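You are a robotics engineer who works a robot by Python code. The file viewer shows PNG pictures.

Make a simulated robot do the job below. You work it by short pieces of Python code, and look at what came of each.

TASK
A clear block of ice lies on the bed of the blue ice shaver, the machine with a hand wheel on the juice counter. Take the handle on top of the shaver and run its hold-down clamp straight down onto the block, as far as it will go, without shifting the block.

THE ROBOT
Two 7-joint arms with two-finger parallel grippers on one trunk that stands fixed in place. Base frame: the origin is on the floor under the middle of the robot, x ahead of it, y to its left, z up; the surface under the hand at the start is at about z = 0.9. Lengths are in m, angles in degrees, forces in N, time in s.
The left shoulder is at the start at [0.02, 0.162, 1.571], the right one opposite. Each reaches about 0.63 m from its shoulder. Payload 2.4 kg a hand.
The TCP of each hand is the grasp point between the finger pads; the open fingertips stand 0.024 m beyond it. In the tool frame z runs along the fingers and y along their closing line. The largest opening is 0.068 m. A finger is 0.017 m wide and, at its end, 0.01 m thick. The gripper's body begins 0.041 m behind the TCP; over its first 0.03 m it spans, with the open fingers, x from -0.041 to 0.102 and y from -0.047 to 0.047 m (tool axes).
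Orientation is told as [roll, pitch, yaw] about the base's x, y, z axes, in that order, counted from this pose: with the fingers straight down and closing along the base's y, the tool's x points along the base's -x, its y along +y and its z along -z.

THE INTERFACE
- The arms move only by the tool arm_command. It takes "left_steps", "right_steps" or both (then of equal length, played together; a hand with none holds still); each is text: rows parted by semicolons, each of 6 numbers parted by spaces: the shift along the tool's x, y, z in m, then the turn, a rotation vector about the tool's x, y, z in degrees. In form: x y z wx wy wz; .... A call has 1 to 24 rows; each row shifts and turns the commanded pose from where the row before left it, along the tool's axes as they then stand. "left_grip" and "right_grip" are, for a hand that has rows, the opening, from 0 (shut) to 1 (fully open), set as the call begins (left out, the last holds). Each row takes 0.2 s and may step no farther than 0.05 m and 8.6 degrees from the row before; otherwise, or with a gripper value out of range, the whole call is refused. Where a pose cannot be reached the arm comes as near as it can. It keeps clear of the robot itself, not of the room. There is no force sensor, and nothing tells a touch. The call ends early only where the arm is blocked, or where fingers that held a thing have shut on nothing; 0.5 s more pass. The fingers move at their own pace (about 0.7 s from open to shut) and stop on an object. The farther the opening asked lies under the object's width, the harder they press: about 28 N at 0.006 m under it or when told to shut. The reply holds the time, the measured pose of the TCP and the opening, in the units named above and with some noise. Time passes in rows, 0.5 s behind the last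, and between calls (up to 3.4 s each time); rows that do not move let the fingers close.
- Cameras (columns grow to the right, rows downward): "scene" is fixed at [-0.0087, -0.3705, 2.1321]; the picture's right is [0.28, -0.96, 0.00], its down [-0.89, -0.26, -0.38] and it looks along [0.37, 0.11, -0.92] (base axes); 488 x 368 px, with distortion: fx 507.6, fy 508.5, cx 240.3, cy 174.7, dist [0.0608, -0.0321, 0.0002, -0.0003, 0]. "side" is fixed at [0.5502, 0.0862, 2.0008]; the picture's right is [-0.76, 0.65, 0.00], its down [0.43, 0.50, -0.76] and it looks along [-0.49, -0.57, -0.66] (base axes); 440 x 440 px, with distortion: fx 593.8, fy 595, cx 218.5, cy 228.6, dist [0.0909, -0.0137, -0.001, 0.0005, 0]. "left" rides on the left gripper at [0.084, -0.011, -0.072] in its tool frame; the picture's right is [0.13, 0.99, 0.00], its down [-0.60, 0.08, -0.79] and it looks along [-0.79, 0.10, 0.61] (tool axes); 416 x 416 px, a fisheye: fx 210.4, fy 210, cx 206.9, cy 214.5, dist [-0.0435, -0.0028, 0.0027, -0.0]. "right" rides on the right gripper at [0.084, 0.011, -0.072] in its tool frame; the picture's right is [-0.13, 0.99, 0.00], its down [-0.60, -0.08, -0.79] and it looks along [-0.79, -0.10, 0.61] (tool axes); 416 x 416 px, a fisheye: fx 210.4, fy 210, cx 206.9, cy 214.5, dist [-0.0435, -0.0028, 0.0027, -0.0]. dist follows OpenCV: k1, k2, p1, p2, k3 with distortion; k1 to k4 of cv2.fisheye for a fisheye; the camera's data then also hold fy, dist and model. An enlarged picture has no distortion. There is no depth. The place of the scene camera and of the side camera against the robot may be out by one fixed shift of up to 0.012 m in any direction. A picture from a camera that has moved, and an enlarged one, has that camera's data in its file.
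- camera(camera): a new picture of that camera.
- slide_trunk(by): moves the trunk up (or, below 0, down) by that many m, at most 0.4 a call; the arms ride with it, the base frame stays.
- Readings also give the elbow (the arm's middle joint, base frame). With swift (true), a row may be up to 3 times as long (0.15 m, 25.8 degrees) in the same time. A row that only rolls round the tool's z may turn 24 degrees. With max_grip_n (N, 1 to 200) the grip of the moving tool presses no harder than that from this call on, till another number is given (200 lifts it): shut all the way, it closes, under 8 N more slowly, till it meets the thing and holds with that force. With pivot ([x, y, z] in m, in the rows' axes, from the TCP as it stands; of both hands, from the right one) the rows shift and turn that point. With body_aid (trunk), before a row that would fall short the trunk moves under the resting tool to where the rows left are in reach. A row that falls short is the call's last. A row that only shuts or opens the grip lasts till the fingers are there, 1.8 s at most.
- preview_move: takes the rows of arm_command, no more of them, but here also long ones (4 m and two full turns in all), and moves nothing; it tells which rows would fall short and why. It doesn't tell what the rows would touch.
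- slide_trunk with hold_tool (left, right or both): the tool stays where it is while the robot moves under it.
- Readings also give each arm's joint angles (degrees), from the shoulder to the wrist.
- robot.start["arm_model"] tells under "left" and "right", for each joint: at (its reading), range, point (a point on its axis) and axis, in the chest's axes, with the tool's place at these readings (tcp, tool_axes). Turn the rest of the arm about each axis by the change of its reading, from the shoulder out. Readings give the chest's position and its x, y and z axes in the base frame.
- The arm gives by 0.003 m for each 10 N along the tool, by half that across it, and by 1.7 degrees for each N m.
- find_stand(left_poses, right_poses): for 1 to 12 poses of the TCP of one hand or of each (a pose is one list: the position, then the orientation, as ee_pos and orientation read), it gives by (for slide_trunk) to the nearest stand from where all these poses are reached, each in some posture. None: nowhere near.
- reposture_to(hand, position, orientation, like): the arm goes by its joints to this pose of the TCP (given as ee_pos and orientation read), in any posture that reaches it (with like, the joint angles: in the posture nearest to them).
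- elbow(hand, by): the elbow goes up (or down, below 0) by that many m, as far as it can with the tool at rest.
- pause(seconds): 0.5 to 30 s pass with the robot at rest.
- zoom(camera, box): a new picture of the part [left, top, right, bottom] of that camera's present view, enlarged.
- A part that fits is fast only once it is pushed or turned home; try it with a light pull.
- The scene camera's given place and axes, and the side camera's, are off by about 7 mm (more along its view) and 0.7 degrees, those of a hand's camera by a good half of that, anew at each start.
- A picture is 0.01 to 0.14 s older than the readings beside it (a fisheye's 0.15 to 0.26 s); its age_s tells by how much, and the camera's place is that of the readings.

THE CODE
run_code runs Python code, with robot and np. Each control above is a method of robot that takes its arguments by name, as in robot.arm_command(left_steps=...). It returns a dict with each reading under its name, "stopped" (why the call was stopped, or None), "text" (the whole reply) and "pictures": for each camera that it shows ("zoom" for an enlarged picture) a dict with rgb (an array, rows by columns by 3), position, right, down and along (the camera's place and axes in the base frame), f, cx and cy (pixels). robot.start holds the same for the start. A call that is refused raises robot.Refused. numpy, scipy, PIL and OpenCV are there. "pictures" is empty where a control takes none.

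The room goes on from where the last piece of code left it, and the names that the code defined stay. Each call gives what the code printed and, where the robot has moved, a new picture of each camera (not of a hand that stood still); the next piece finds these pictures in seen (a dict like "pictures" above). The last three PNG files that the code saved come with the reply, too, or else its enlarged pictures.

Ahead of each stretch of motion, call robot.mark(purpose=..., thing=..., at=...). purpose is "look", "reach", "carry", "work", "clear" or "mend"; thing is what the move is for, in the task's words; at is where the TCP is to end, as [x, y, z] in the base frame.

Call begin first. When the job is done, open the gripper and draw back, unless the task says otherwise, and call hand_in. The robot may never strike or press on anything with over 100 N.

Request:
begin()

```text
The code runs in /workdir/runs/start0.
clock: 0.0
left_ee_pos: [0.2729, -0.0548, 1.6365]
left_orientation: [0.2, 0.1, 0.0]
left_finger_gap: 0.0678
left_joint angles: [126.3, 1.8, -79.1, 72.8, -57.0, 109.7, -99.4]
left_elbow: [0.2083, 0.1431, 1.7152]
right_ee_pos: [0.2547, -0.3819, 1.6621]
right_orientation: [0.1, 0.0, 0.1]
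right_finger_gap: 0.0679
right_joint angles: [135.7, -1.1, 85.5, 69.7, 47.2, 108.0, 102.2]
right_elbow: [0.1889, -0.1825, 1.7451]
trunk travel left (down, up): [-0.784, 0.066]
chest position: [0.0062, -0.0025, 1.5706]
chest axes: [[1.0, -0.0002, -0.0044], [0.0002, 1.0, 0.0018], [0.0044, -0.0018, 1.0]]
at 0 s; pictures: scene, right, left, side
```

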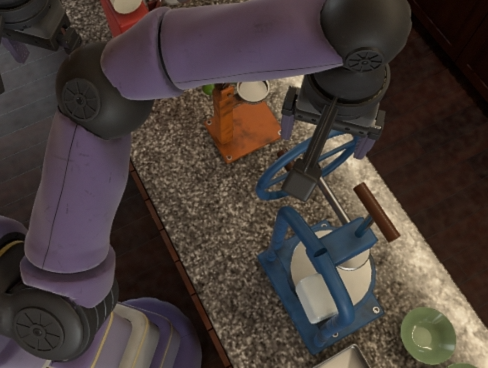

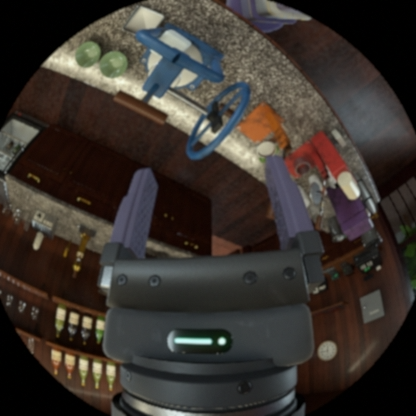

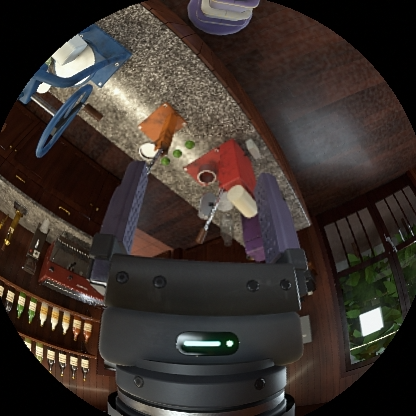

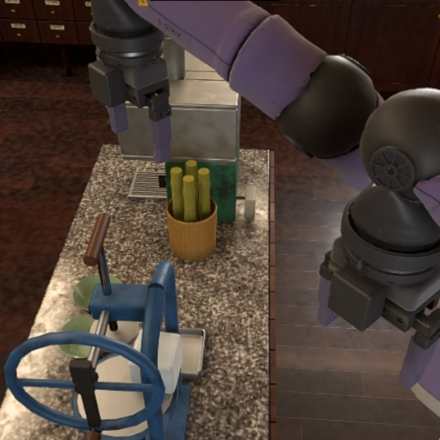

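```python
from PIL import Image
import cv2
def save(p,name,scale=1):
    im=Image.fromarray(p['rgb'])
    if scale!=1: im=im.resize((int(im.width*scale),int(im.height*scale)),Image.LANCZOS)
    im.save(name)
def info(p): return {k:(v if k!='rgb' else v.shape) for k,v in p.items()}
S=robot.start
print(S.keys())
for k,p in S['pictures'].items(): print(k,info(p))
z1=robot.zoom(camera='scene',box=[240,160,420,340])['pictures']['zoom']
z2=robot.zoom(camera='side',box=[0,200,240,440])['pictures']['zoom']
z3=robot.zoom(camera='right',box=[100,10,260,170])['pictures']['zoom']
for n,z in (('z1',z1),('z2',z2),('z3',z3)):
    print(info(z)); save(z,n+'.png')
print(S['arm_model'])
```

```text
dict_keys(['stopped', 'text', 'clock', 'left_ee_pos', 'left_orientation', 'left_finger_gap', 'left_joint angles', 'left_elbow', 'right_ee_pos', 'right_orientation', 'right_finger_gap', 'right_joint angles', 'right_elbow', 'trunk travel left (down, up)', 'chest position', 'chest axes', 'pictures', 'arm_model'])
scene {'position': array([-0.0087, -0.3705,  2.1321]), 'right': array([ 0.2778, -0.9606,  0.    ]), 'down': array([-0.888 , -0.2568, -0.3813]), 'along': array([ 0.3663,  0.1059, -0.9244]), 'f': 507.6, 'cx': 240.3, 'cy': 174.7, 'fy': 508.5, 'dist': array([ 0.0608, -0.0321,  0.0002, -0.0003,  0.    ]), 'model': 'radial', 'age_s': 0.091, 'rgb': (368, 488, 3)}
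right {'position': array([ 0.1721, -0.3725,  1.7333]), 'right': array([ 0.127 ,  0.9919, -0.0011]), 'down': array([ 0.6034, -0.0764,  0.7938]), 'along': array([ 0.7873, -0.1014, -0.6083]), 'f': 210.4, 'cx': 206.9, 'cy': 214.5, 'fy': 210.0, 'dist': array([-0.0435, -0.0028,  0.0027, -0.    ]), 'model': 'fisheye', 'age_s': 0.223, 'rgb': (416, 416, 3)}
left {'position': array([ 0.189 , -0.0681,  1.7091]), 'right': array([-0.1293,  0.9916,  0.0024]), 'down': array([0.6064, 0.0772, 0.7914]), 'along': array([ 0.7846,  0.1038, -0.6113]), 'f': 210.4, 'cx': 206.9, 'cy': 214.5, 'fy': 210.0, 'dist': array([-0.0435, -0.0028,  0.0027, -0.    ]), 'model': 'fisheye', 'age_s': 0.183, 'rgb': (416, 416, 3)}
side {'position': array([0.5502, 0.0862, 2.0008]), 'right': array([-0.7558,  0.6548,  0.    ]), 'down': array([ 0.4289,  0.4951, -0.7556]), 'along': array([-0.4948, -0.5711, -0.655 ]), 'f': 593.8, 'cx': 218.5, 'cy': 228.6, 'fy': 595.0, 'dist': array([ 0.0909, -0.0137, -0.001 ,  0.0005,  0.    ]), 'model': 'radial', 'age_s': 0.077, 'rgb': (440, 440, 3)}
{'position': array([-0.0087, -0.3705,  2.1321]), 'right': array([ 0.2778, -0.9606,  0.    ]), 'down': array([-0.888 , -0.2568, -0.3813]), 'along': array([ 0.3663,  0.1059, -0.9244]), 'f': 1058.2, 'cx': 58.2, 'cy': 30.5, 'age_s': 0.091, 'rgb': (372, 488, 3)}
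{'position': array([0.5502, 0.0862, 2.0008]), 'right': array([-0.7558,  0.6548,  0.    ]), 'down': array([ 0.4289,  0.4951, -0.7556]), 'along': array([-0.4948, -0.5711, -0.655 ]), 'f': 1100.2, 'cx': 400.0, 'cy': 52.8, 'age_s': 0.077, 'rgb': (440, 440, 3)}
{'position': array([ 0.1721, -0.3725,  1.7333]), 'right': array([ 0.127 ,  0.9919, -0.0011]), 'down': array([ 0.6034, -0.0764,  0.7938]), 'along': array([ 0.7873, -0.1014, -0.6083]), 'f': 160.7, 'cx': 344.4, 'cy': 344.4, 'age_s': 0.223, 'rgb': (416, 416, 3)}
{'left': {'at': [126.27, 1.79, -79.11, 72.78, -57.03, 109.67, -99.43], 'range': [[-66.0, 170.0], [-23.0, 147.0], [-147.0, 147.0], [2.0, 144.0], [-164.0, 164.0], [-115.0, 115.0], [-172.0, 172.0]], 'point': [[0.0138, 0.1039, 0.0002], [0.0138, 0.1651, 0.0], [0.0715, 0.1674, 0.0427], [0.2037, 0.1471, 0.1467], [0.2354, 0.0899, 0.1843], [0.2585, -0.0494, 0.2353], [0.2589, -0.0495, 0.1803]], 'axis': [[0.0, -1.0, 0.0018], [-0.5947, 0.0015, 0.8039], [-0.8036, -0.0322, -0.5944], [0.5887, -0.1902, -0.7856], [-0.154, 0.9277, -0.34], [0.9861, 0.1659, 0.006], [-0.0065, 0.0025, 1.0]], 'slides': [False, False, False, False, False, False, False], 'tcp': [0.2596, -0.0498, 0.0693], 'tool_axes': [[-1.0, -0.0021, -0.0065], [-0.002, 1.0, -0.0025], [0.0065, -0.0025, -1.0]]}, 'right': {'at': [135.74, -1.09, 85.49, 69.74, 47.24, 108.03, 102.21], 'range': [[-66.0, 170.0], [-23.0, 147.0], [-147.0, 147.0], [2.0, 144.0], [-164.0, 164.0], [-115.0, 115.0], [-172.0, 172.0]], 'point': [[0.0138, -0.0983, 0.0005], [0.0138, -0.1594, 0.0006], [0.0637, -0.1579, 0.0522], [0.1789, -0.1807, 0.1744], [0.2105, -0.2367, 0.2136], [0.2406, -0.376, 0.2609], [0.241, -0.3762, 0.2059]], 'axis': [[0.0, -1.0, 0.0018], [0.7189, -0.0013, -0.6951], [0.695, 0.0203, 0.7187], [0.7177, -0.08, -0.6918], [0.2, -0.9279, 0.3147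], [0.977, 0.2131, 0.0075], [0.0085, -0.0038, -1.0]], 'slides': [False, False, False, False, False, False, False], 'tcp': [0.242, -0.3766, 0.0949], 'tool_axes': [[-1.0, -0.0016, -0.0085], [-0.0016, 1.0, -0.0038], [0.0085, -0.0038, -1.0]]}}
at 0 s; pictures: z1.png, z2.png, z3.png
```

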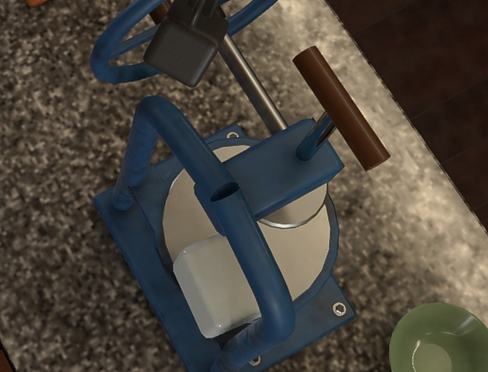

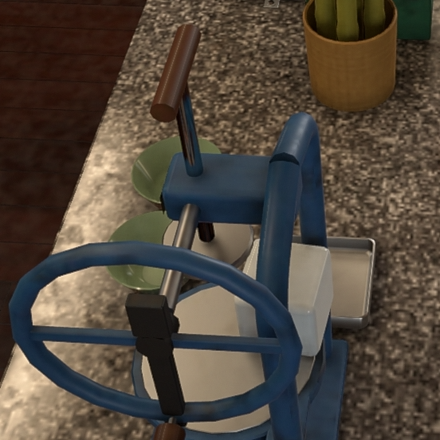

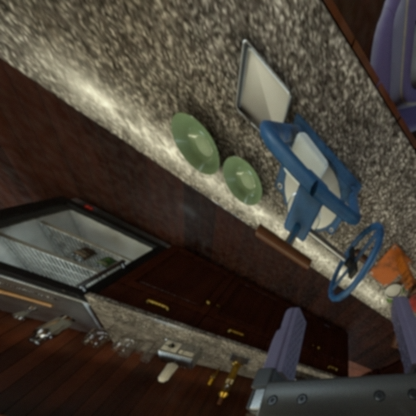

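```python
za=robot.zoom(camera='scene',box=[325,170,425,270])['pictures']['zoom']
zb=robot.zoom(camera='side',box=[55,205,175,325])['pictures']['zoom']
zc=robot.zoom(camera='side',box=[60,290,210,440])['pictures']['zoom']
for n,z in (('za',za),('zb',zb),('zc',zc)):
    print(info(z)); save(z,n+'.png',2)
```

```text
{'position': array([-0.0087, -0.3705,  2.1321]), 'right': array([ 0.2778, -0.9606,  0.    ]), 'down': array([-0.888 , -0.2568, -0.3813]), 'along': array([ 0.3663,  0.1059, -0.9244]), 'f': 1900.6, 'cx': -257.5, 'cy': 17.6, 'age_s': 0.091, 'rgb': (372, 488, 3)}
{'position': array([0.5502, 0.0862, 2.0008]), 'right': array([-0.7558,  0.6548,  0.    ]), 'down': array([ 0.4289,  0.4951, -0.7556]), 'along': array([-0.4948, -0.5711, -0.655 ]), 'f': 2185.4, 'cx': 598.8, 'cy': 86.5, 'age_s': 0.077, 'rgb': (440, 440, 3)}
{'position': array([0.5502, 0.0862, 2.0008]), 'right': array([-0.7558,  0.6548,  0.    ]), 'down': array([ 0.4289,  0.4951, -0.7556]), 'along': array([-0.4948, -0.5711, -0.655 ]), 'f': 1754.1, 'cx': 464.9, 'cy': -178.6, 'age_s': 0.077, 'rgb': (440, 440, 3)}
at 0 s; pictures: za.png, zb.png, zc.png
```

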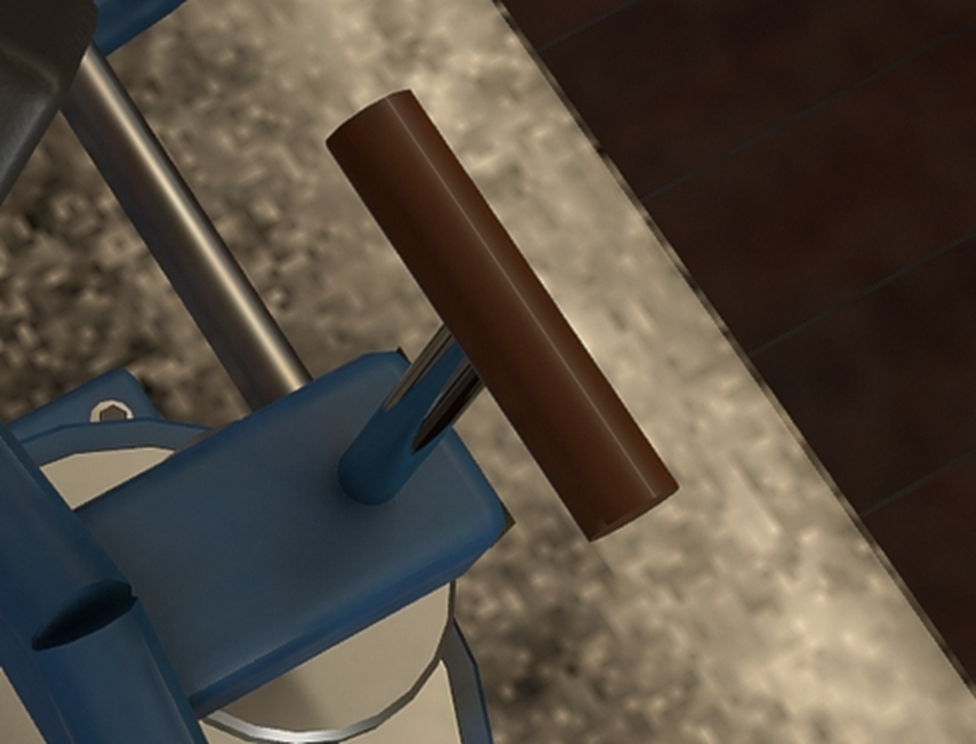

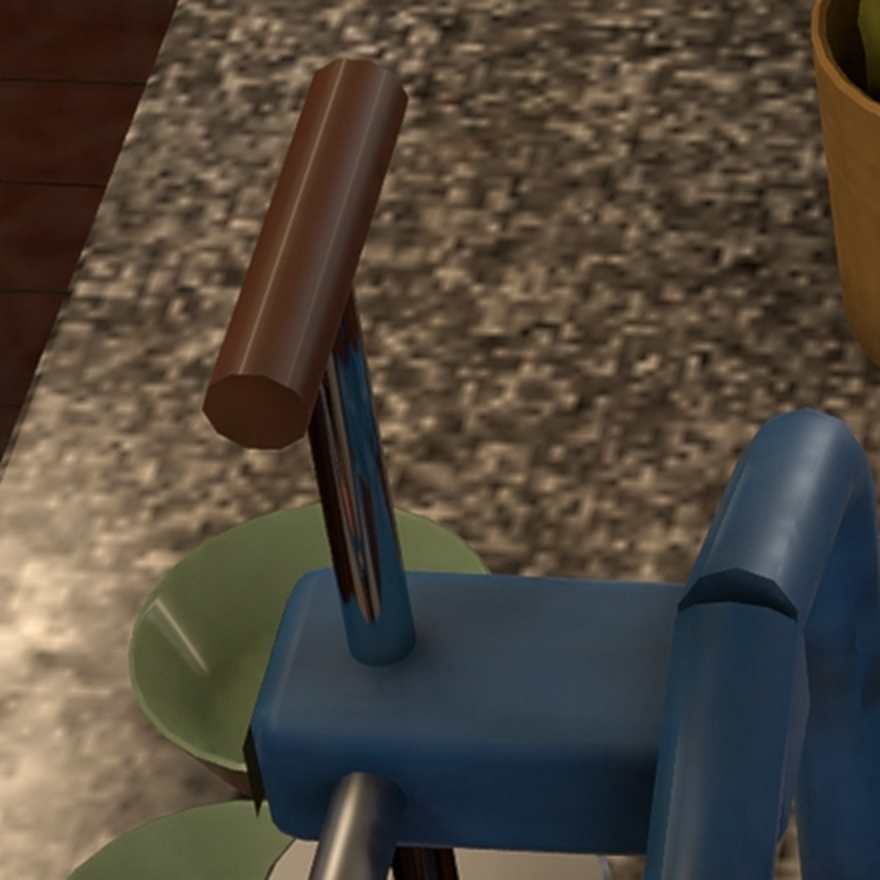

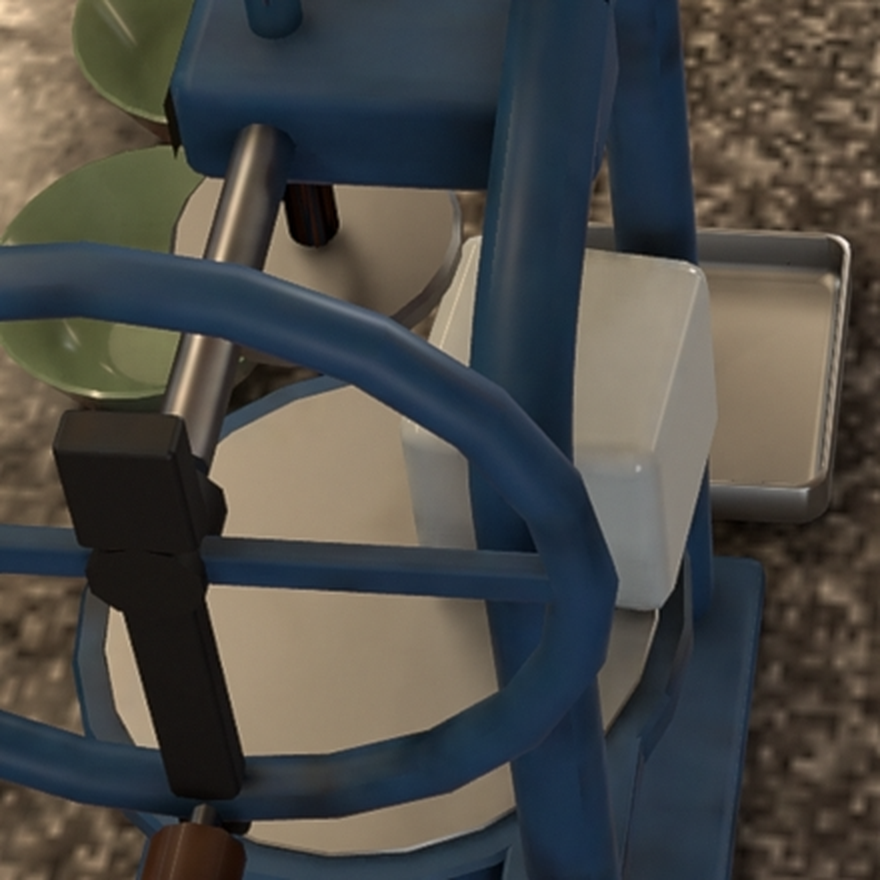

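```python
def ray(p,u,v,s=1):
    u=(u+0.5)/s-0.5; v=(v+0.5)/s-0.5
    fy=p.get('fy',p['f'])
    K=np.array([[p['f'],0,p['cx']],[0,fy,p['cy']],[0,0,1]])
    pt=np.array([[[u,v]]],float)
    m=p.get('model')
    if m=='fisheye': x,y=cv2.fisheye.undistortPoints(pt,K,np.array(p['dist'],float))[0,0]
    elif m=='radial': x,y=cv2.undistortPoints(pt,K,np.array(p['dist'],float))[0,0]
    else: x,y=(u-p['cx'])/p['f'],(v-p['cy'])/fy
    d=x*p['right']+y*p['down']+p['along']
    return np.array(p['position']),d/np.linalg.norm(d)
def tri(*rays):
    A=np.zeros((3,3));b=np.zeros(3)
    for o,d in rays:
        M=np.eye(3)-np.outer(d,d);A+=M;b+=M@o
    X=np.linalg.solve(A,b)
    return X,[round(float(np.linalg.norm(np.cross(X-o,d))),4) for o,d in rays]
def proj(p,X,s=1):
    d=np.array(X)-p['position']
    c=np.array([d@p['right'],d@p['down'],d@p['along']])
    fy=p.get('fy',p['f'])
    K=np.array([[p['f'],0,p['cx']],[0,fy,p['cy']],[0,0,1]])
    m=p.get('model')
    if m=='fisheye': uv=cv2.fisheye.projectPoints(c.reshape(1,1,3),np.zeros(3),np.zeros(3),K,np.array(p['dist'],float))[0][0,0]
    elif m=='radial': uv=cv2.projectPoints(c.reshape(1,1,3),np.zeros(3),np.zeros(3),K,np.array(p['dist'],float))[0][0,0]
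    else: uv=np.array([p['f']*c[0]/c[2]+p['cx'],fy*c[1]/c[2]+p['cy']])
    return (uv+0.5)*s-0.5
def onz(r,z):
    o,d=r; return o+d*(z-o[2])/d[2]
np.set_printoptions(precision=4,suppress=True)
print('end near',tri(ray(za,369,117,2),ray(zb,256,411,2)))
print('end far',tri(ray(za,634,513,2),ray(zb,360,92,2)))
print('rod base',tri(ray(za,371,474,2),ray(zb,381,640,2)))
zd=robot.zoom(camera='scene',box=[270,225,400,345])['pictures']['zoom'];save(zd,'zd.png',2);print(info(zd))
ze=robot.zoom(camera='right',box=[120,20,220,130])['pictures']['zoom'];save(ze,'ze.png',2);print(info(ze))
zf=robot.zoom(camera='left',box=[20,20,130,130])['pictures']['zoom'];save(zf,'zf.png',2);print(info(zf))
```

```text
end near (array([ 0.2998, -0.4639,  1.439 ]), [0.0029, 0.0029])
end far (array([ 0.2354, -0.5275,  1.4399]), [0.0038, 0.0038])
rod base (array([ 0.267 , -0.4957,  1.3284]), [0.0038, 0.0038])
{'position': array([-0.0087, -0.3705,  2.1321]), 'right': array([ 0.2778, -0.9606,  0.    ]), 'down': array([-0.888 , -0.2568, -0.3813]), 'along': array([ 0.3663,  0.1059, -0.9244]), 'f': 1589.5, 'cx': -50.8, 'cy': -156.5, 'age_s': 0.091, 'rgb': (372, 488, 3)}
{'position': array([ 0.1721, -0.3725,  1.7333]), 'right': array([ 0.127 ,  0.9919, -0.0011]), 'down': array([ 0.6034, -0.0764,  0.7938]), 'along': array([ 0.7873, -0.1014, -0.6083]), 'f': 339.5, 'cx': 316.4, 'cy': 561.7, 'age_s': 0.223, 'rgb': (416, 416, 3)}
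{'position': array([ 0.189 , -0.0681,  1.7091]), 'right': array([-0.1293,  0.9916,  0.0024]), 'down': array([0.6064, 0.0772, 0.7914]), 'along': array([ 0.7846,  0.1038, -0.6113]), 'f': 240.3, 'cx': 515.2, 'cy': 515.2, 'age_s': 0.183, 'rgb': (416, 416, 3)}
at 0 s; pictures: zd.png, ze.png, zf.png
```

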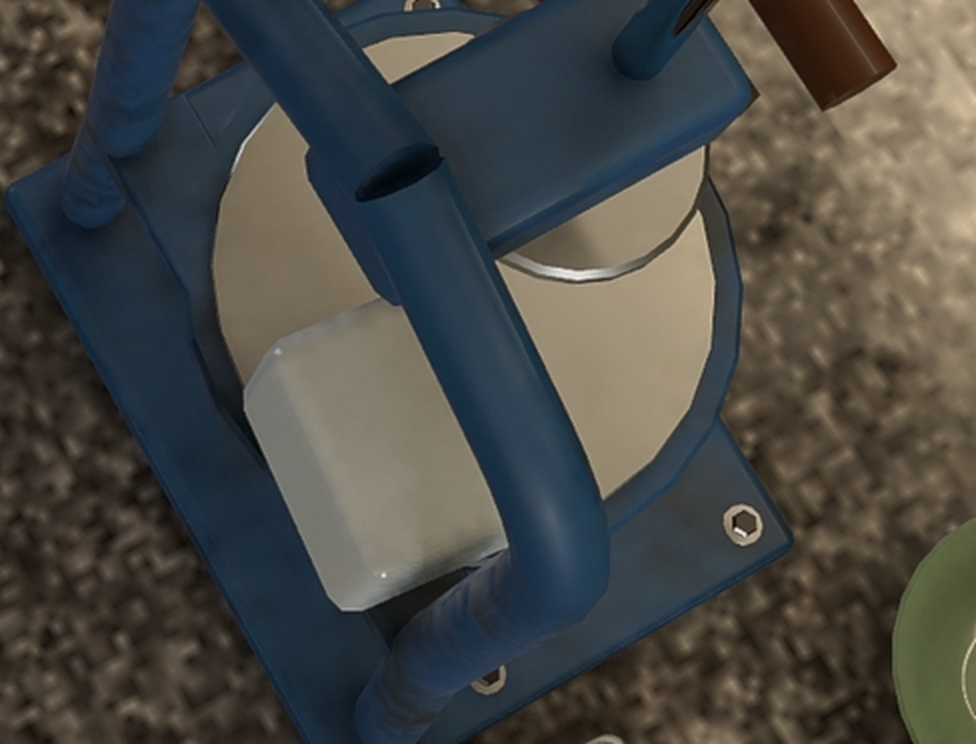

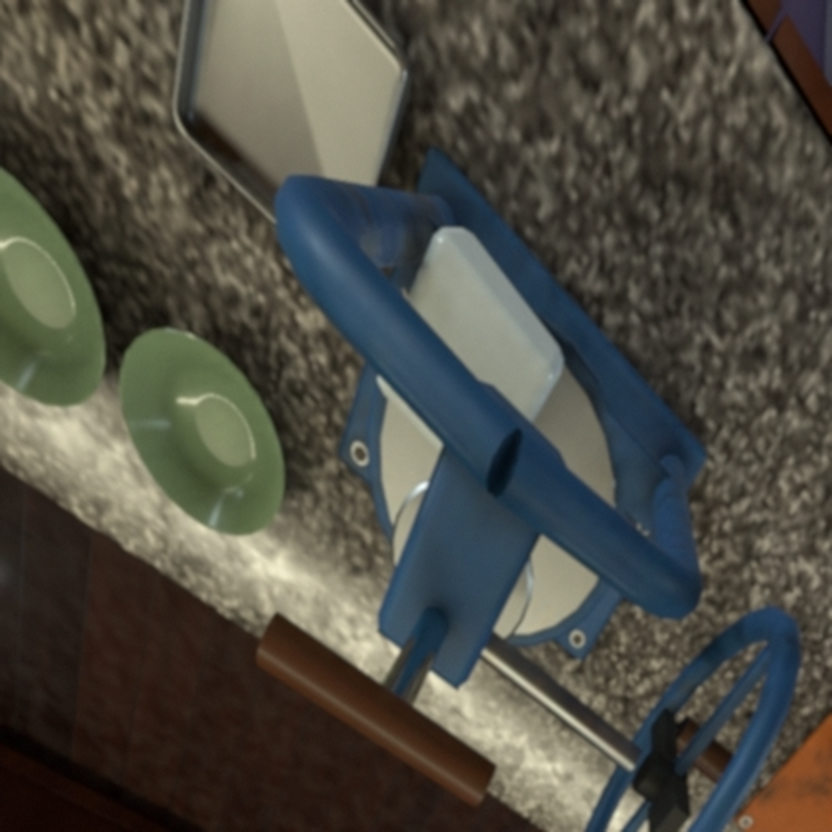

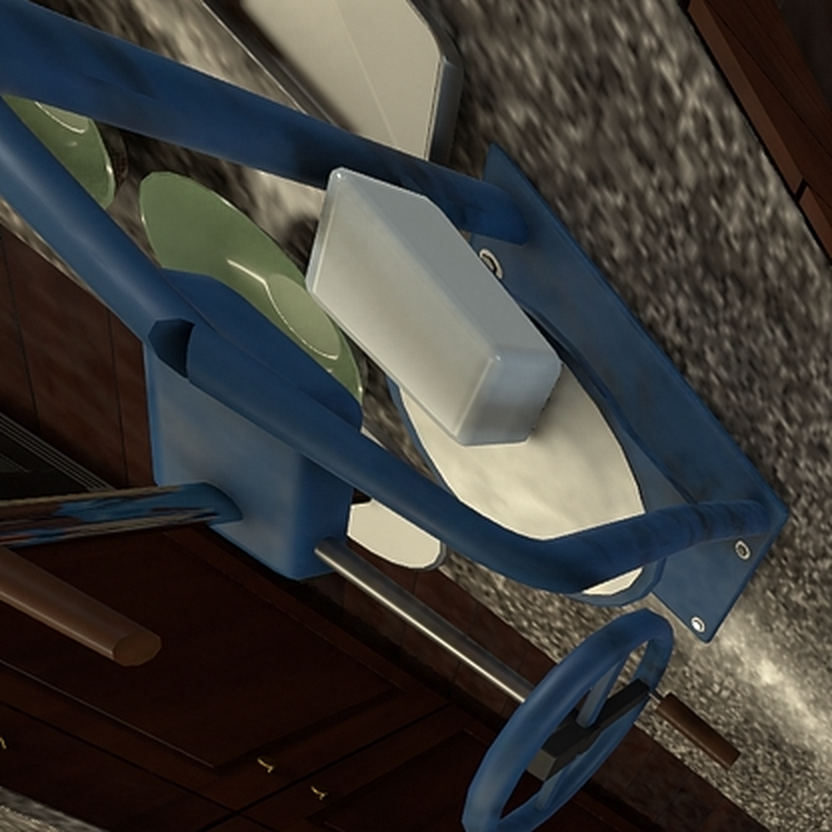

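```python
A=tri(ray(zd,279,351,2),ray(zc,637,467,2),ray(zf,495,358,2));print('A',A)
B=tri(ray(zd,383,575,2),ray(zc,695,270,2),ray(zf,340,177,2));print('B',B)
C=tri(ray(zc,407,430,2),ray(zf,460,440,2));print('C',C, onz(ray(zc,407,430,2),A[0][2]))
D=tri(ray(zc,470,242,2),ray(zf,309,288,2));print('D',D, onz(ray(zc,470,242,2),A[0][2]))
ax=np.array([0.2673,-0.4957])
def onaxis(r):
    return tri(r,(np.array([ax[0],ax[1],0]),np.array([0,0,1.])))
print('clamp plate top',onaxis(ray(zc,314,232,2)))
def circ(P):
    P=np.array(P)[:,:2]
    s=np.linalg.lstsq(np.c_[2*P,np.ones(len(P))],(P**2).sum(1),rcond=None)[0]
    r=np.sqrt(s[2]+s[0]**2+s[1]**2)
    return s[:2],round(r,4)
bed_s=[(213,270),(230,175),(275,102),(380,42),(470,34),(703,220),(716,310),(690,410),(610,497),(230,365)]
bed_d=[(105,650),(120,740),(270,843),(380,855),(500,815),(620,705),(655,620),(230,433),(330,388)]
for z in (1.0,1.04,1.06,1.08,1.1,1.12,1.14):
    print(z,circ([onz(ray(zd,*p,2),z) for p in bed_s]),circ([onz(ray(zc,*p,2),z) for p in bed_d]))
cl_s=[(510,254),(560,268),(620,265),(670,238),(697,200),(705,150)]
cl_d=[(455,197),(460,240),(440,280),(400,313),(175,240),(185,200),(203,178)]
for z in (1.2,1.22,1.24,1.26):
    print(z,circ([onz(ray(zd,*p,2),z) for p in cl_s]),circ([onz(ray(zc,*p,2),z) for p in cl_d]))
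```

```text
A (array([ 0.2092, -0.4347,  1.1424]), [0.0071, 0.004, 0.0061])
B (array([ 0.1522, -0.4806,  1.1417]), [0.0068, 0.0049, 0.0071])
C (array([ 0.2566, -0.4842,  1.1508]), [0.0039, 0.0039]) [ 0.2525 -0.4945  1.1424]
D (array([ 0.2011, -0.5318,  1.1484]), [0.0037, 0.0037]) [ 0.1971 -0.5407  1.1424]
clamp plate top (array([ 0.2685, -0.4963,  1.2449]), [0.0014, 0.0014])
1.0 (array([ 0.2772, -0.4981]), np.float64(0.0901)) (array([ 0.2493, -0.5391]), np.float64(0.0911))
1.04 (array([ 0.2671, -0.4936]), np.float64(0.0869)) (array([ 0.2614, -0.5142]), np.float64(0.0874))
1.06 (array([ 0.2621, -0.4913]), np.float64(0.0853)) (array([ 0.2674, -0.5017]), np.float64(0.0856))
1.08 (array([ 0.257 , -0.4891]), np.float64(0.0837)) (array([ 0.2734, -0.4892]), np.float64(0.0838))
1.1 (array([ 0.252 , -0.4868]), np.float64(0.0821)) (array([ 0.2794, -0.4767]), np.float64(0.082))
1.12 (array([ 0.2469, -0.4846]), np.float64(0.0806)) (array([ 0.2854, -0.4642]), np.float64(0.0801))
1.14 (array([ 0.2419, -0.4823]), np.float64(0.079)) (array([ 0.2914, -0.4517]), np.float64(0.0783))
1.2 (array([ 0.2765, -0.4975]), np.float64(0.0405)) (array([ 0.2519, -0.5315]), np.float64(0.0415))
1.22 (array([ 0.2704, -0.4948]), np.float64(0.0396)) (array([ 0.2593, -0.5161]), np.float64(0.0405))
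1.24 (array([ 0.2643, -0.4921]), np.float64(0.0388)) (array([ 0.2668, -0.5007]), np.float64(0.0395))
1.26 (array([ 0.2582, -0.4893]), np.float64(0.0379)) (array([ 0.2742, -0.4853]), np.float64(0.0384))
at 0 s; pictures: none, as the robot has not moved
```

```python
from scipy.spatial.transform import Rotation as Rot
P=S['pictures']
print('near end 4 cams',tri(ray(za,369,117,2),ray(zb,256,411,2),ray(ze,485,785,2),ray(zf,137,648,2)))
print('near end hand cams',tri(ray(ze,485,785,2),ray(zf,137,648,2)))
print('far end',tri(ray(za,634,513,2),ray(zb,360,92,2),ray(ze,268,640,2)))
print('right cam on z', onz(ray(ze,485,785,2),1.44),onz(ray(ze,268,640,2),1.44))
print('rod base',tri(ray(za,371,474,2),ray(zb,381,640,2),ray(ze,434,622,2),ray(zf,222,503,2)))
print('arch top',tri(ray(za,85,612,2),ray(zb,738,588,2),ray(ze,505,462,2)))
print('wheel hub',tri(ray(zc,145,575,2),ray(ze,660,770,2),ray(zf,585,740,2)))
print('wheel top',tri(ray(zc,75,275,2),ray(zf,485,810,2)))
R0=np.diag([-1.,1,-1])
def Rof(o): return Rot.from_euler('xyz',o,degrees=True).as_matrix()@R0
def rows_from(p0,Ra,poses):
    out=[];p=np.array(p0,float);R=Ra
    for q,Rq in poses:
        d=R.T@(np.array(q)-p); w=Rot.from_matrix(R.T@Rq).as_rotvec(degrees=True)
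        out.append(' '.join('%.5f'%x for x in np.r_[d,w])); p=np.array(q);R=Rq
    return '; '.join(out)
p0=np.array(S['right_ee_pos']);o0=np.array(S['right_orientation'])
pre=np.array([0.2675,-0.4957,1.505]);o1=np.array([0,0,44.6])
print(robot.preview_move(right_steps=rows_from(p0,Rof(o0),[(pre,Rof(o1)),(pre-[0,0,0.055],Rof(o1)),(pre-[0,0,0.16],Rof(o1))]))['text'])
```

```text
near end 4 cams (array([ 0.3032, -0.4589,  1.4408]), [0.0067, 0.0045, 0.0054, 0.0034])
near end hand cams (array([ 0.3049, -0.4536,  1.4425]), [0.0, 0.0])
far end (array([ 0.2388, -0.5227,  1.4419]), [0.0069, 0.0047, 0.0077])
right cam on z [ 0.306  -0.4542  1.44  ] [ 0.2443 -0.5176  1.44  ]
rod base (array([ 0.2712, -0.4906,  1.3309]), [0.0079, 0.005, 0.0059, 0.0039])
arch top (array([ 0.216 , -0.4362,  1.3545]), [0.0065, 0.0045, 0.0064])
wheel hub (array([ 0.3785, -0.3832,  1.3102]), [0.0033, 0.0079, 0.0063])
wheel top (array([ 0.3805, -0.3803,  1.4229]), [0.0018, 0.0018])
every row is in reach
at 0 s; pictures: scene, side
```

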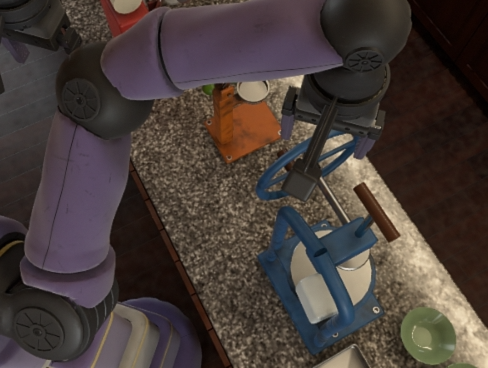

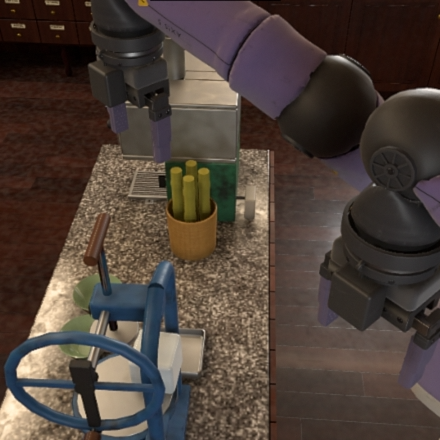

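```python
pre=np.array([0.272,-0.490,1.50]);o1=np.array([0,0,45.0])
N=10;poses=[]
c1=np.array([pre[0],pre[1],1.59])
for i in range(1,N+1):
    t=i/N;s=t*t*(3-2*t)
    q=(1-s)**2*p0+2*s*(1-s)*c1+s*s*pre
    poses.append((q,Rof(o0+(o1-o0)*s)))
robot.mark(purpose='reach',thing='handle on top of the ice shaver',at=[0.272,-0.490,1.45])
r=robot.arm_command(right_steps=rows_from(p0,Rof(o0),poses),right_grip=0.8)
print(r['text'])
cmd_p=pre.copy();cmd_R=Rof(o1)
g1=robot.zoom(camera='right',box=[130,60,290,220])['pictures']['zoom'];save(g1,'g1.png',2);print(info(g1))
g2=robot.zoom(camera='side',box=[30,150,180,300])['pictures']['zoom'];save(g2,'g2.png',2)
g3=robot.zoom(camera='scene',box=[325,140,455,270])['pictures']['zoom'];save(g3,'g3.png',2)
```

```text
clock: 3.3
left_ee_pos: [0.273, -0.0546, 1.6362]
left_orientation: [0.2, 0.2, 0.0]
left_finger_gap: 0.0678
left_joint angles: [126.2, 2.0, -79.1, 73.0, -57.0, 109.8, -99.5]
left_elbow: [0.2085, 0.1449, 1.7179]
right_ee_pos: [0.27, -0.4888, 1.5008]
right_orientation: [-0.2, 0.0, 45.1]
right_finger_gap: 0.054
right_joint angles: [123.8, 20.8, 104.0, 65.4, 50.4, 81.6, 55.8]
right_elbow: [0.2005, -0.2717, 1.686]
right joints allow a turn about the tool's z of: [120.0, -260.0]
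trunk travel left (down, up): [-0.784, 0.066]
chest position: [0.0063, -0.0046, 1.5704]
chest axes: [[1.0, 0.0, -0.0044], [0.0, 1.0, 0.0025], [0.0044, -0.0025, 1.0]]
{'position': array([ 0.2029, -0.5392,  1.5734]), 'right': array([-0.6104,  0.7921, -0.0023]), 'down': array([0.4797, 0.372 , 0.7947]), 'along': array([ 0.6303,  0.484 , -0.607 ]), 'f': 393.2, 'cx': 198.4, 'cy': 404.9, 'age_s': 0.229, 'rgb': (416, 416, 3)}
at 3 s; pictures: scene, right, side, g1.png, g2.png, g3.png
```

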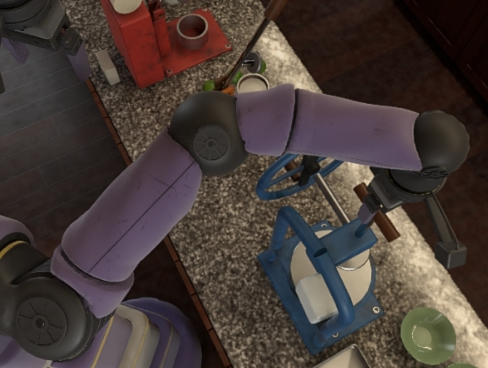

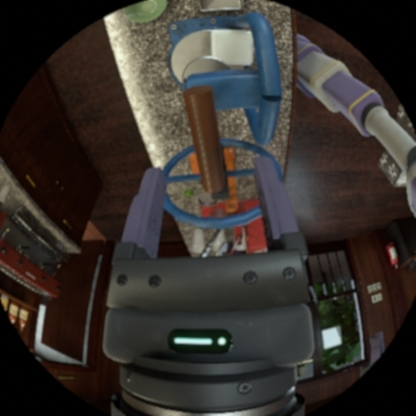

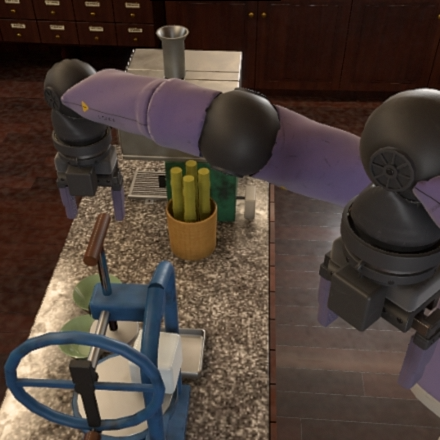

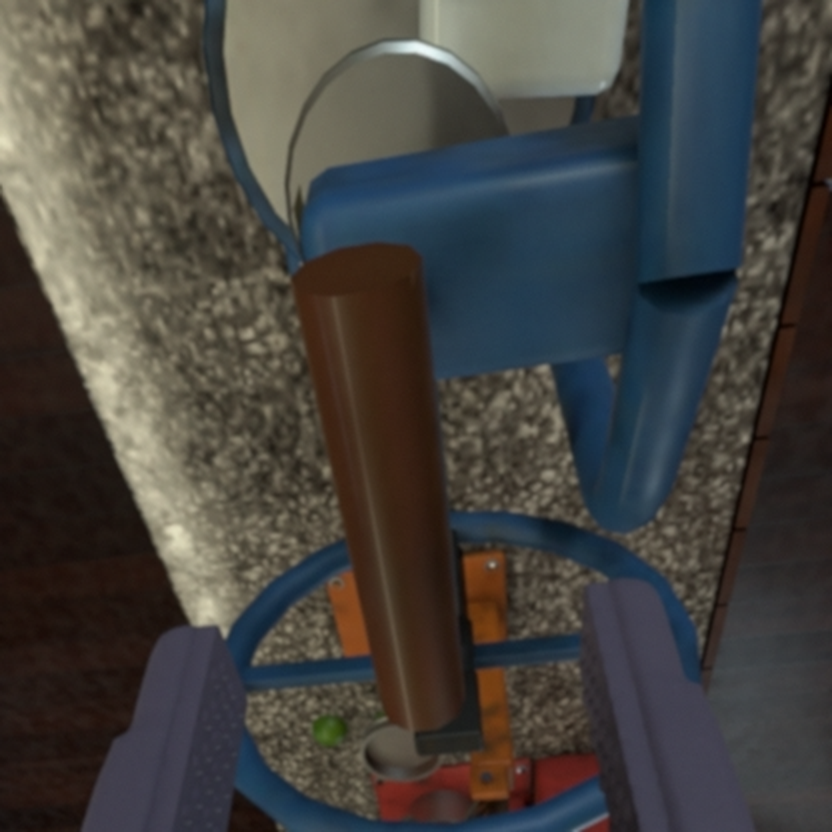

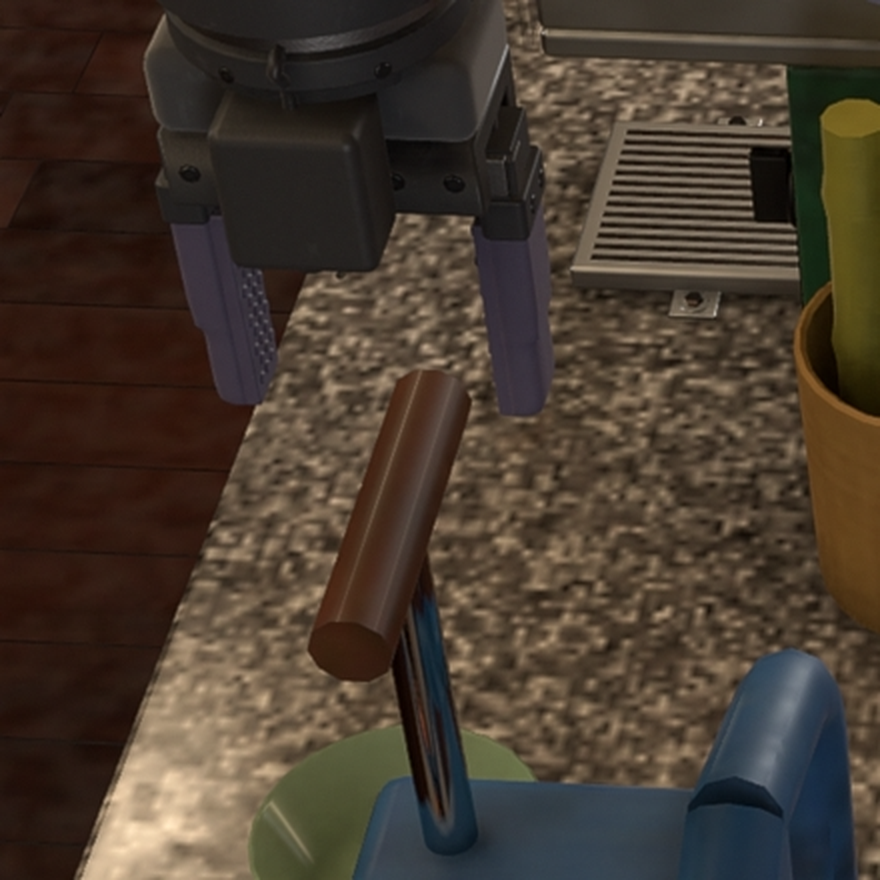

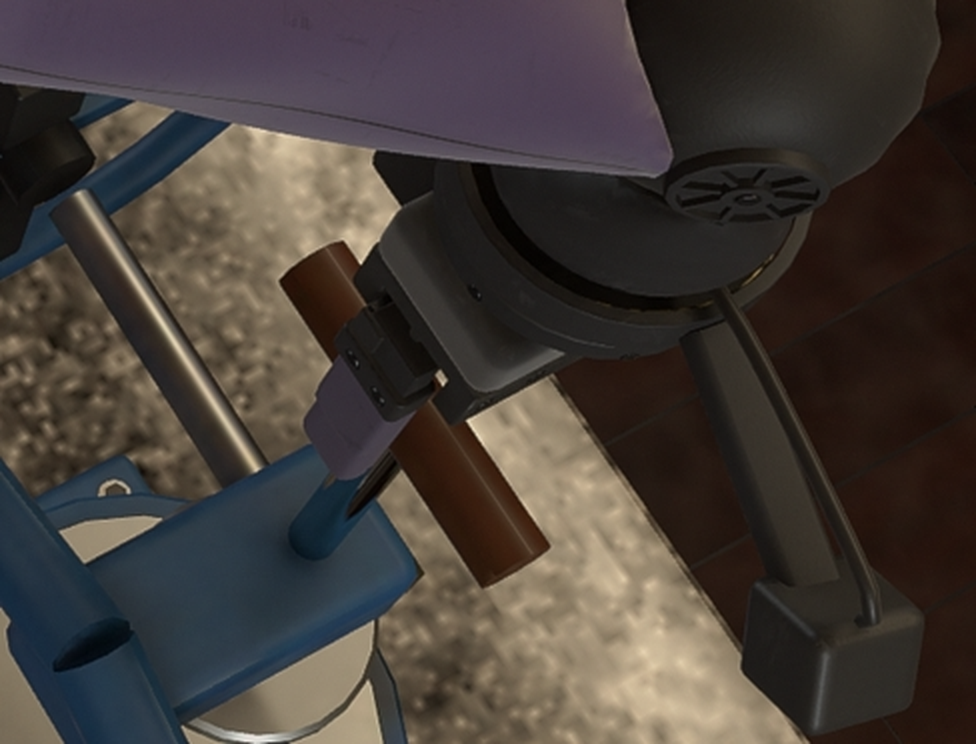

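```python
print('far end',tri(ray(g1,358,269,2),ray(ze,268,640,2)))
print('near end',tri(ray(g1,422,697,2),ray(ze,485,785,2),ray(zf,137,648,2)))
for z in (1.438,1.441,1.444):
    a=onz(ray(g1,358,269,2),z);b=onz(ray(g1,422,697,2),z)
    print(z,a,b,(a+b)/2,np.linalg.norm(a-b),np.degrees(np.arctan2(*(b-a)[[1,0]])),'dia',np.linalg.norm(onz(ray(g1,295,280,2),z)-onz(ray(g1,422,260,2),z)))
pc=np.array(r['right_ee_pos']);Rc=Rof(r['right_orientation'])
for sy in(-1,1):
  for sx in (-1,1):
    X=pc+Rc@np.array([sx*0.006,sy*0.027,0.024]);print(sy,sx,proj(g1,X,2),proj(g2,X,2),proj(g3,X,2))
g4=robot.zoom(camera='right',box=[160,10,280,110])['pictures']['zoom'];save(g4,'g4.png',2)
ref_scene=robot.zoom(camera='scene',box=[270,225,400,345])['pictures']['zoom']
ref_side=robot.zoom(camera='side',box=[60,290,210,440])['pictures']['zoom']
g5=robot.zoom(camera='left',box=[25,35,105,105])['pictures']['zoom'];save(g5,'g5.png',2)
```

```text
far end (array([ 0.2428, -0.5174,  1.4398]), [0.0015, 0.0015])
near end (array([ 0.3048, -0.4546,  1.4406]), [0.0017, 0.001, 0.0011])
1.438 [ 0.2417 -0.5171  1.438 ] [ 0.3046 -0.4538  1.438 ] [ 0.2732 -0.4854  1.438 ] 0.08926788861889688 45.18951154425093 dia 0.019248839277181427
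1.441 [ 0.2408 -0.5176  1.441 ] [ 0.3024 -0.4557  1.441 ] [ 0.2716 -0.4866  1.441 ] 0.08729001811773955 45.189511544250934 dia 0.018822350962325075
1.444 [ 0.24   -0.5181  1.444 ] [ 0.3001 -0.4576  1.444 ] [ 0.27   -0.4878  1.444 ] 0.0853121476165824 45.18951154425098 dia 0.01839586264746872
-1 -1 [238.1272 691.5823] [271.2973 433.7463] [514.7857 265.2287]
-1 1 [215.9723 636.433 ] [284.1079 400.4523] [544.168  306.2249]
1 -1 [561.9797 659.7261] [502.663  444.9941] [327.8722 368.5075]
1 1 [564.7627 599.4255] [512.9435 411.4638] [356.586  410.6879]
at 3 s; pictures: g4.png, g5.png
```

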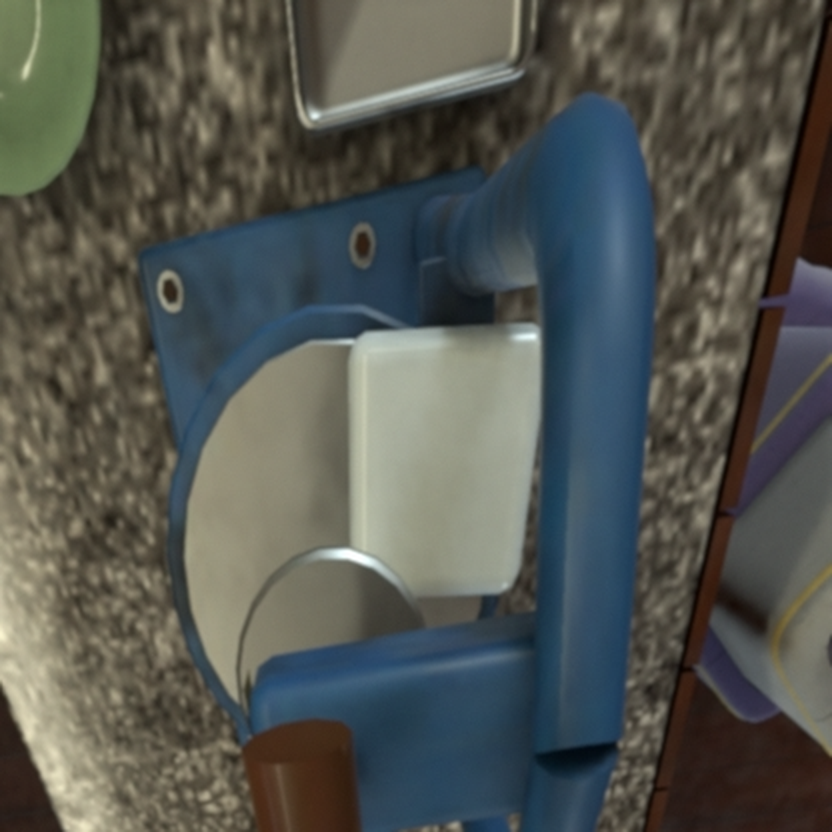

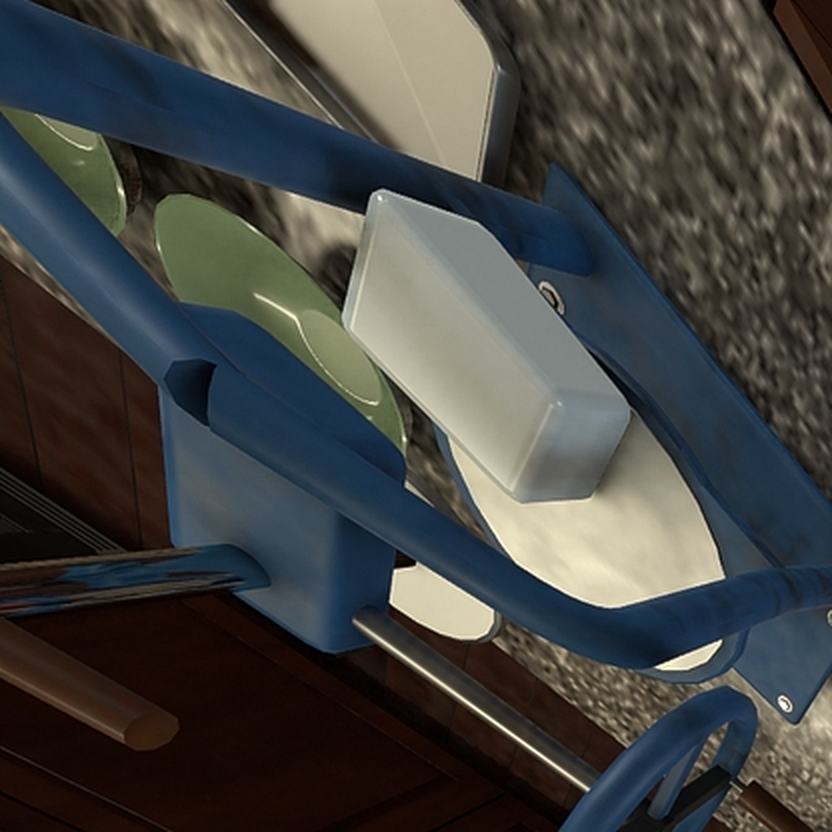

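```python
def shift_for(p,obs,X):
    o,d=ray(p,*obs,2); v=X-o
    return v-d*(v@d)
T=lambda v: pc+Rc@np.array(v)
sh_side=(shift_for(g2,(243,404),T([-0.0075,-0.032,0.024]))+shift_for(g2,(521,415),T([-0.0075,0.032,0.024])))/2
sh_scene=shift_for(g3,(320,453),T([0,0.037,0.024]))
sh_hand=(shift_for(g1,(220,628),T([0.0075,-0.027,0.024]))+shift_for(g1,(586,587),T([0.0075,0.027,0.024])))/2
print(sh_side,sh_scene,sh_hand)
def sr(r_,s): return (r_[0]+s,r_[1])
n=tri(sr(ray(za,369,117,2),sh_scene),sr(ray(zb,256,411,2),sh_side));f=tri(sr(ray(za,634,513,2),sh_scene),sr(ray(zb,360,92,2),sh_side))
print(n,f,(n[0]+f[0])/2,Rc.T@((n[0]+f[0])/2-pc))
a=onz(sr(ray(g1,358,269,2),sh_hand),1.438);b=onz(sr(ray(g1,422,697,2),sh_hand),1.438)
print((a+b)/2,Rc.T@((a+b)/2-pc))
print(robot.camera(camera='side')['text'])
```

```text
[ 0.0027  0.0042 -0.0061] [0.0089 0.0054 0.0025] [ 0.0015 -0.0013  0.    ]
(array([ 0.3069, -0.4564,  1.4395]), [0.0003, 0.0003]) (array([ 0.2427, -0.5203,  1.4396]), [0.0005, 0.0005]) [ 0.2748 -0.4884  1.4396] [-0.0037 -0.0029  0.0612]
[ 0.2747 -0.4867  1.438 ] [-0.0048 -0.0017  0.0628]
taken
at 3 s; pictures: none, as the robot has not moved
```

```python
G=np.array([0.2747,-0.4877,1.451]);Rg=Rof([0,0,45.1])
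N=5;poses=[]
for i in range(1,N+1):
    t=i/N;s=t*t*(3-2*t);sx=min(1,s*1.5)
    poses.append((np.r_[pc[:2]+(G-pc)[:2]*sx,pc[2]+(G-pc)[2]*s],Rg))
robot.mark(purpose='reach',thing='handle on top of the ice shaver',at=G.tolist())
r=robot.arm_command(right_steps=rows_from(pc,Rc,poses))
print(r['text'])
h1=robot.zoom(camera='right',box=[130,90,290,250])['pictures']['zoom'];save(h1,'h1.png',2)
h2=robot.zoom(camera='side',box=[30,170,180,320])['pictures']['zoom'];save(h2,'h2.png',2)
```

```text
clock: 4.8
left_ee_pos: [0.2731, -0.0545, 1.6362]
left_orientation: [0.2, 0.1, 0.0]
left_finger_gap: 0.0678
left_joint angles: [126.2, 2.1, -79.1, 73.0, -57.0, 109.8, -99.4]
left_elbow: [0.2095, 0.1462, 1.7169]
right_ee_pos: [0.2752, -0.4866, 1.4518]
right_orientation: [0.0, 0.0, 44.9]
right_finger_gap: 0.054
right_joint angles: [117.8, 21.3, 108.9, 69.1, 54.4, 74.7, 54.0]
right_elbow: [0.2144, -0.2732, 1.6638]
right joints allow a turn about the tool's z of: [120.0, -260.0]
trunk travel left (down, up): [-0.784, 0.066]
chest position: [0.0066, -0.0046, 1.5704]
chest axes: [[1.0, 0.0, -0.0046], [0.0, 1.0, 0.0025], [0.0046, -0.0025, 1.0]]
at 5 s; pictures: scene, right, side, h1.png, h2.png
```

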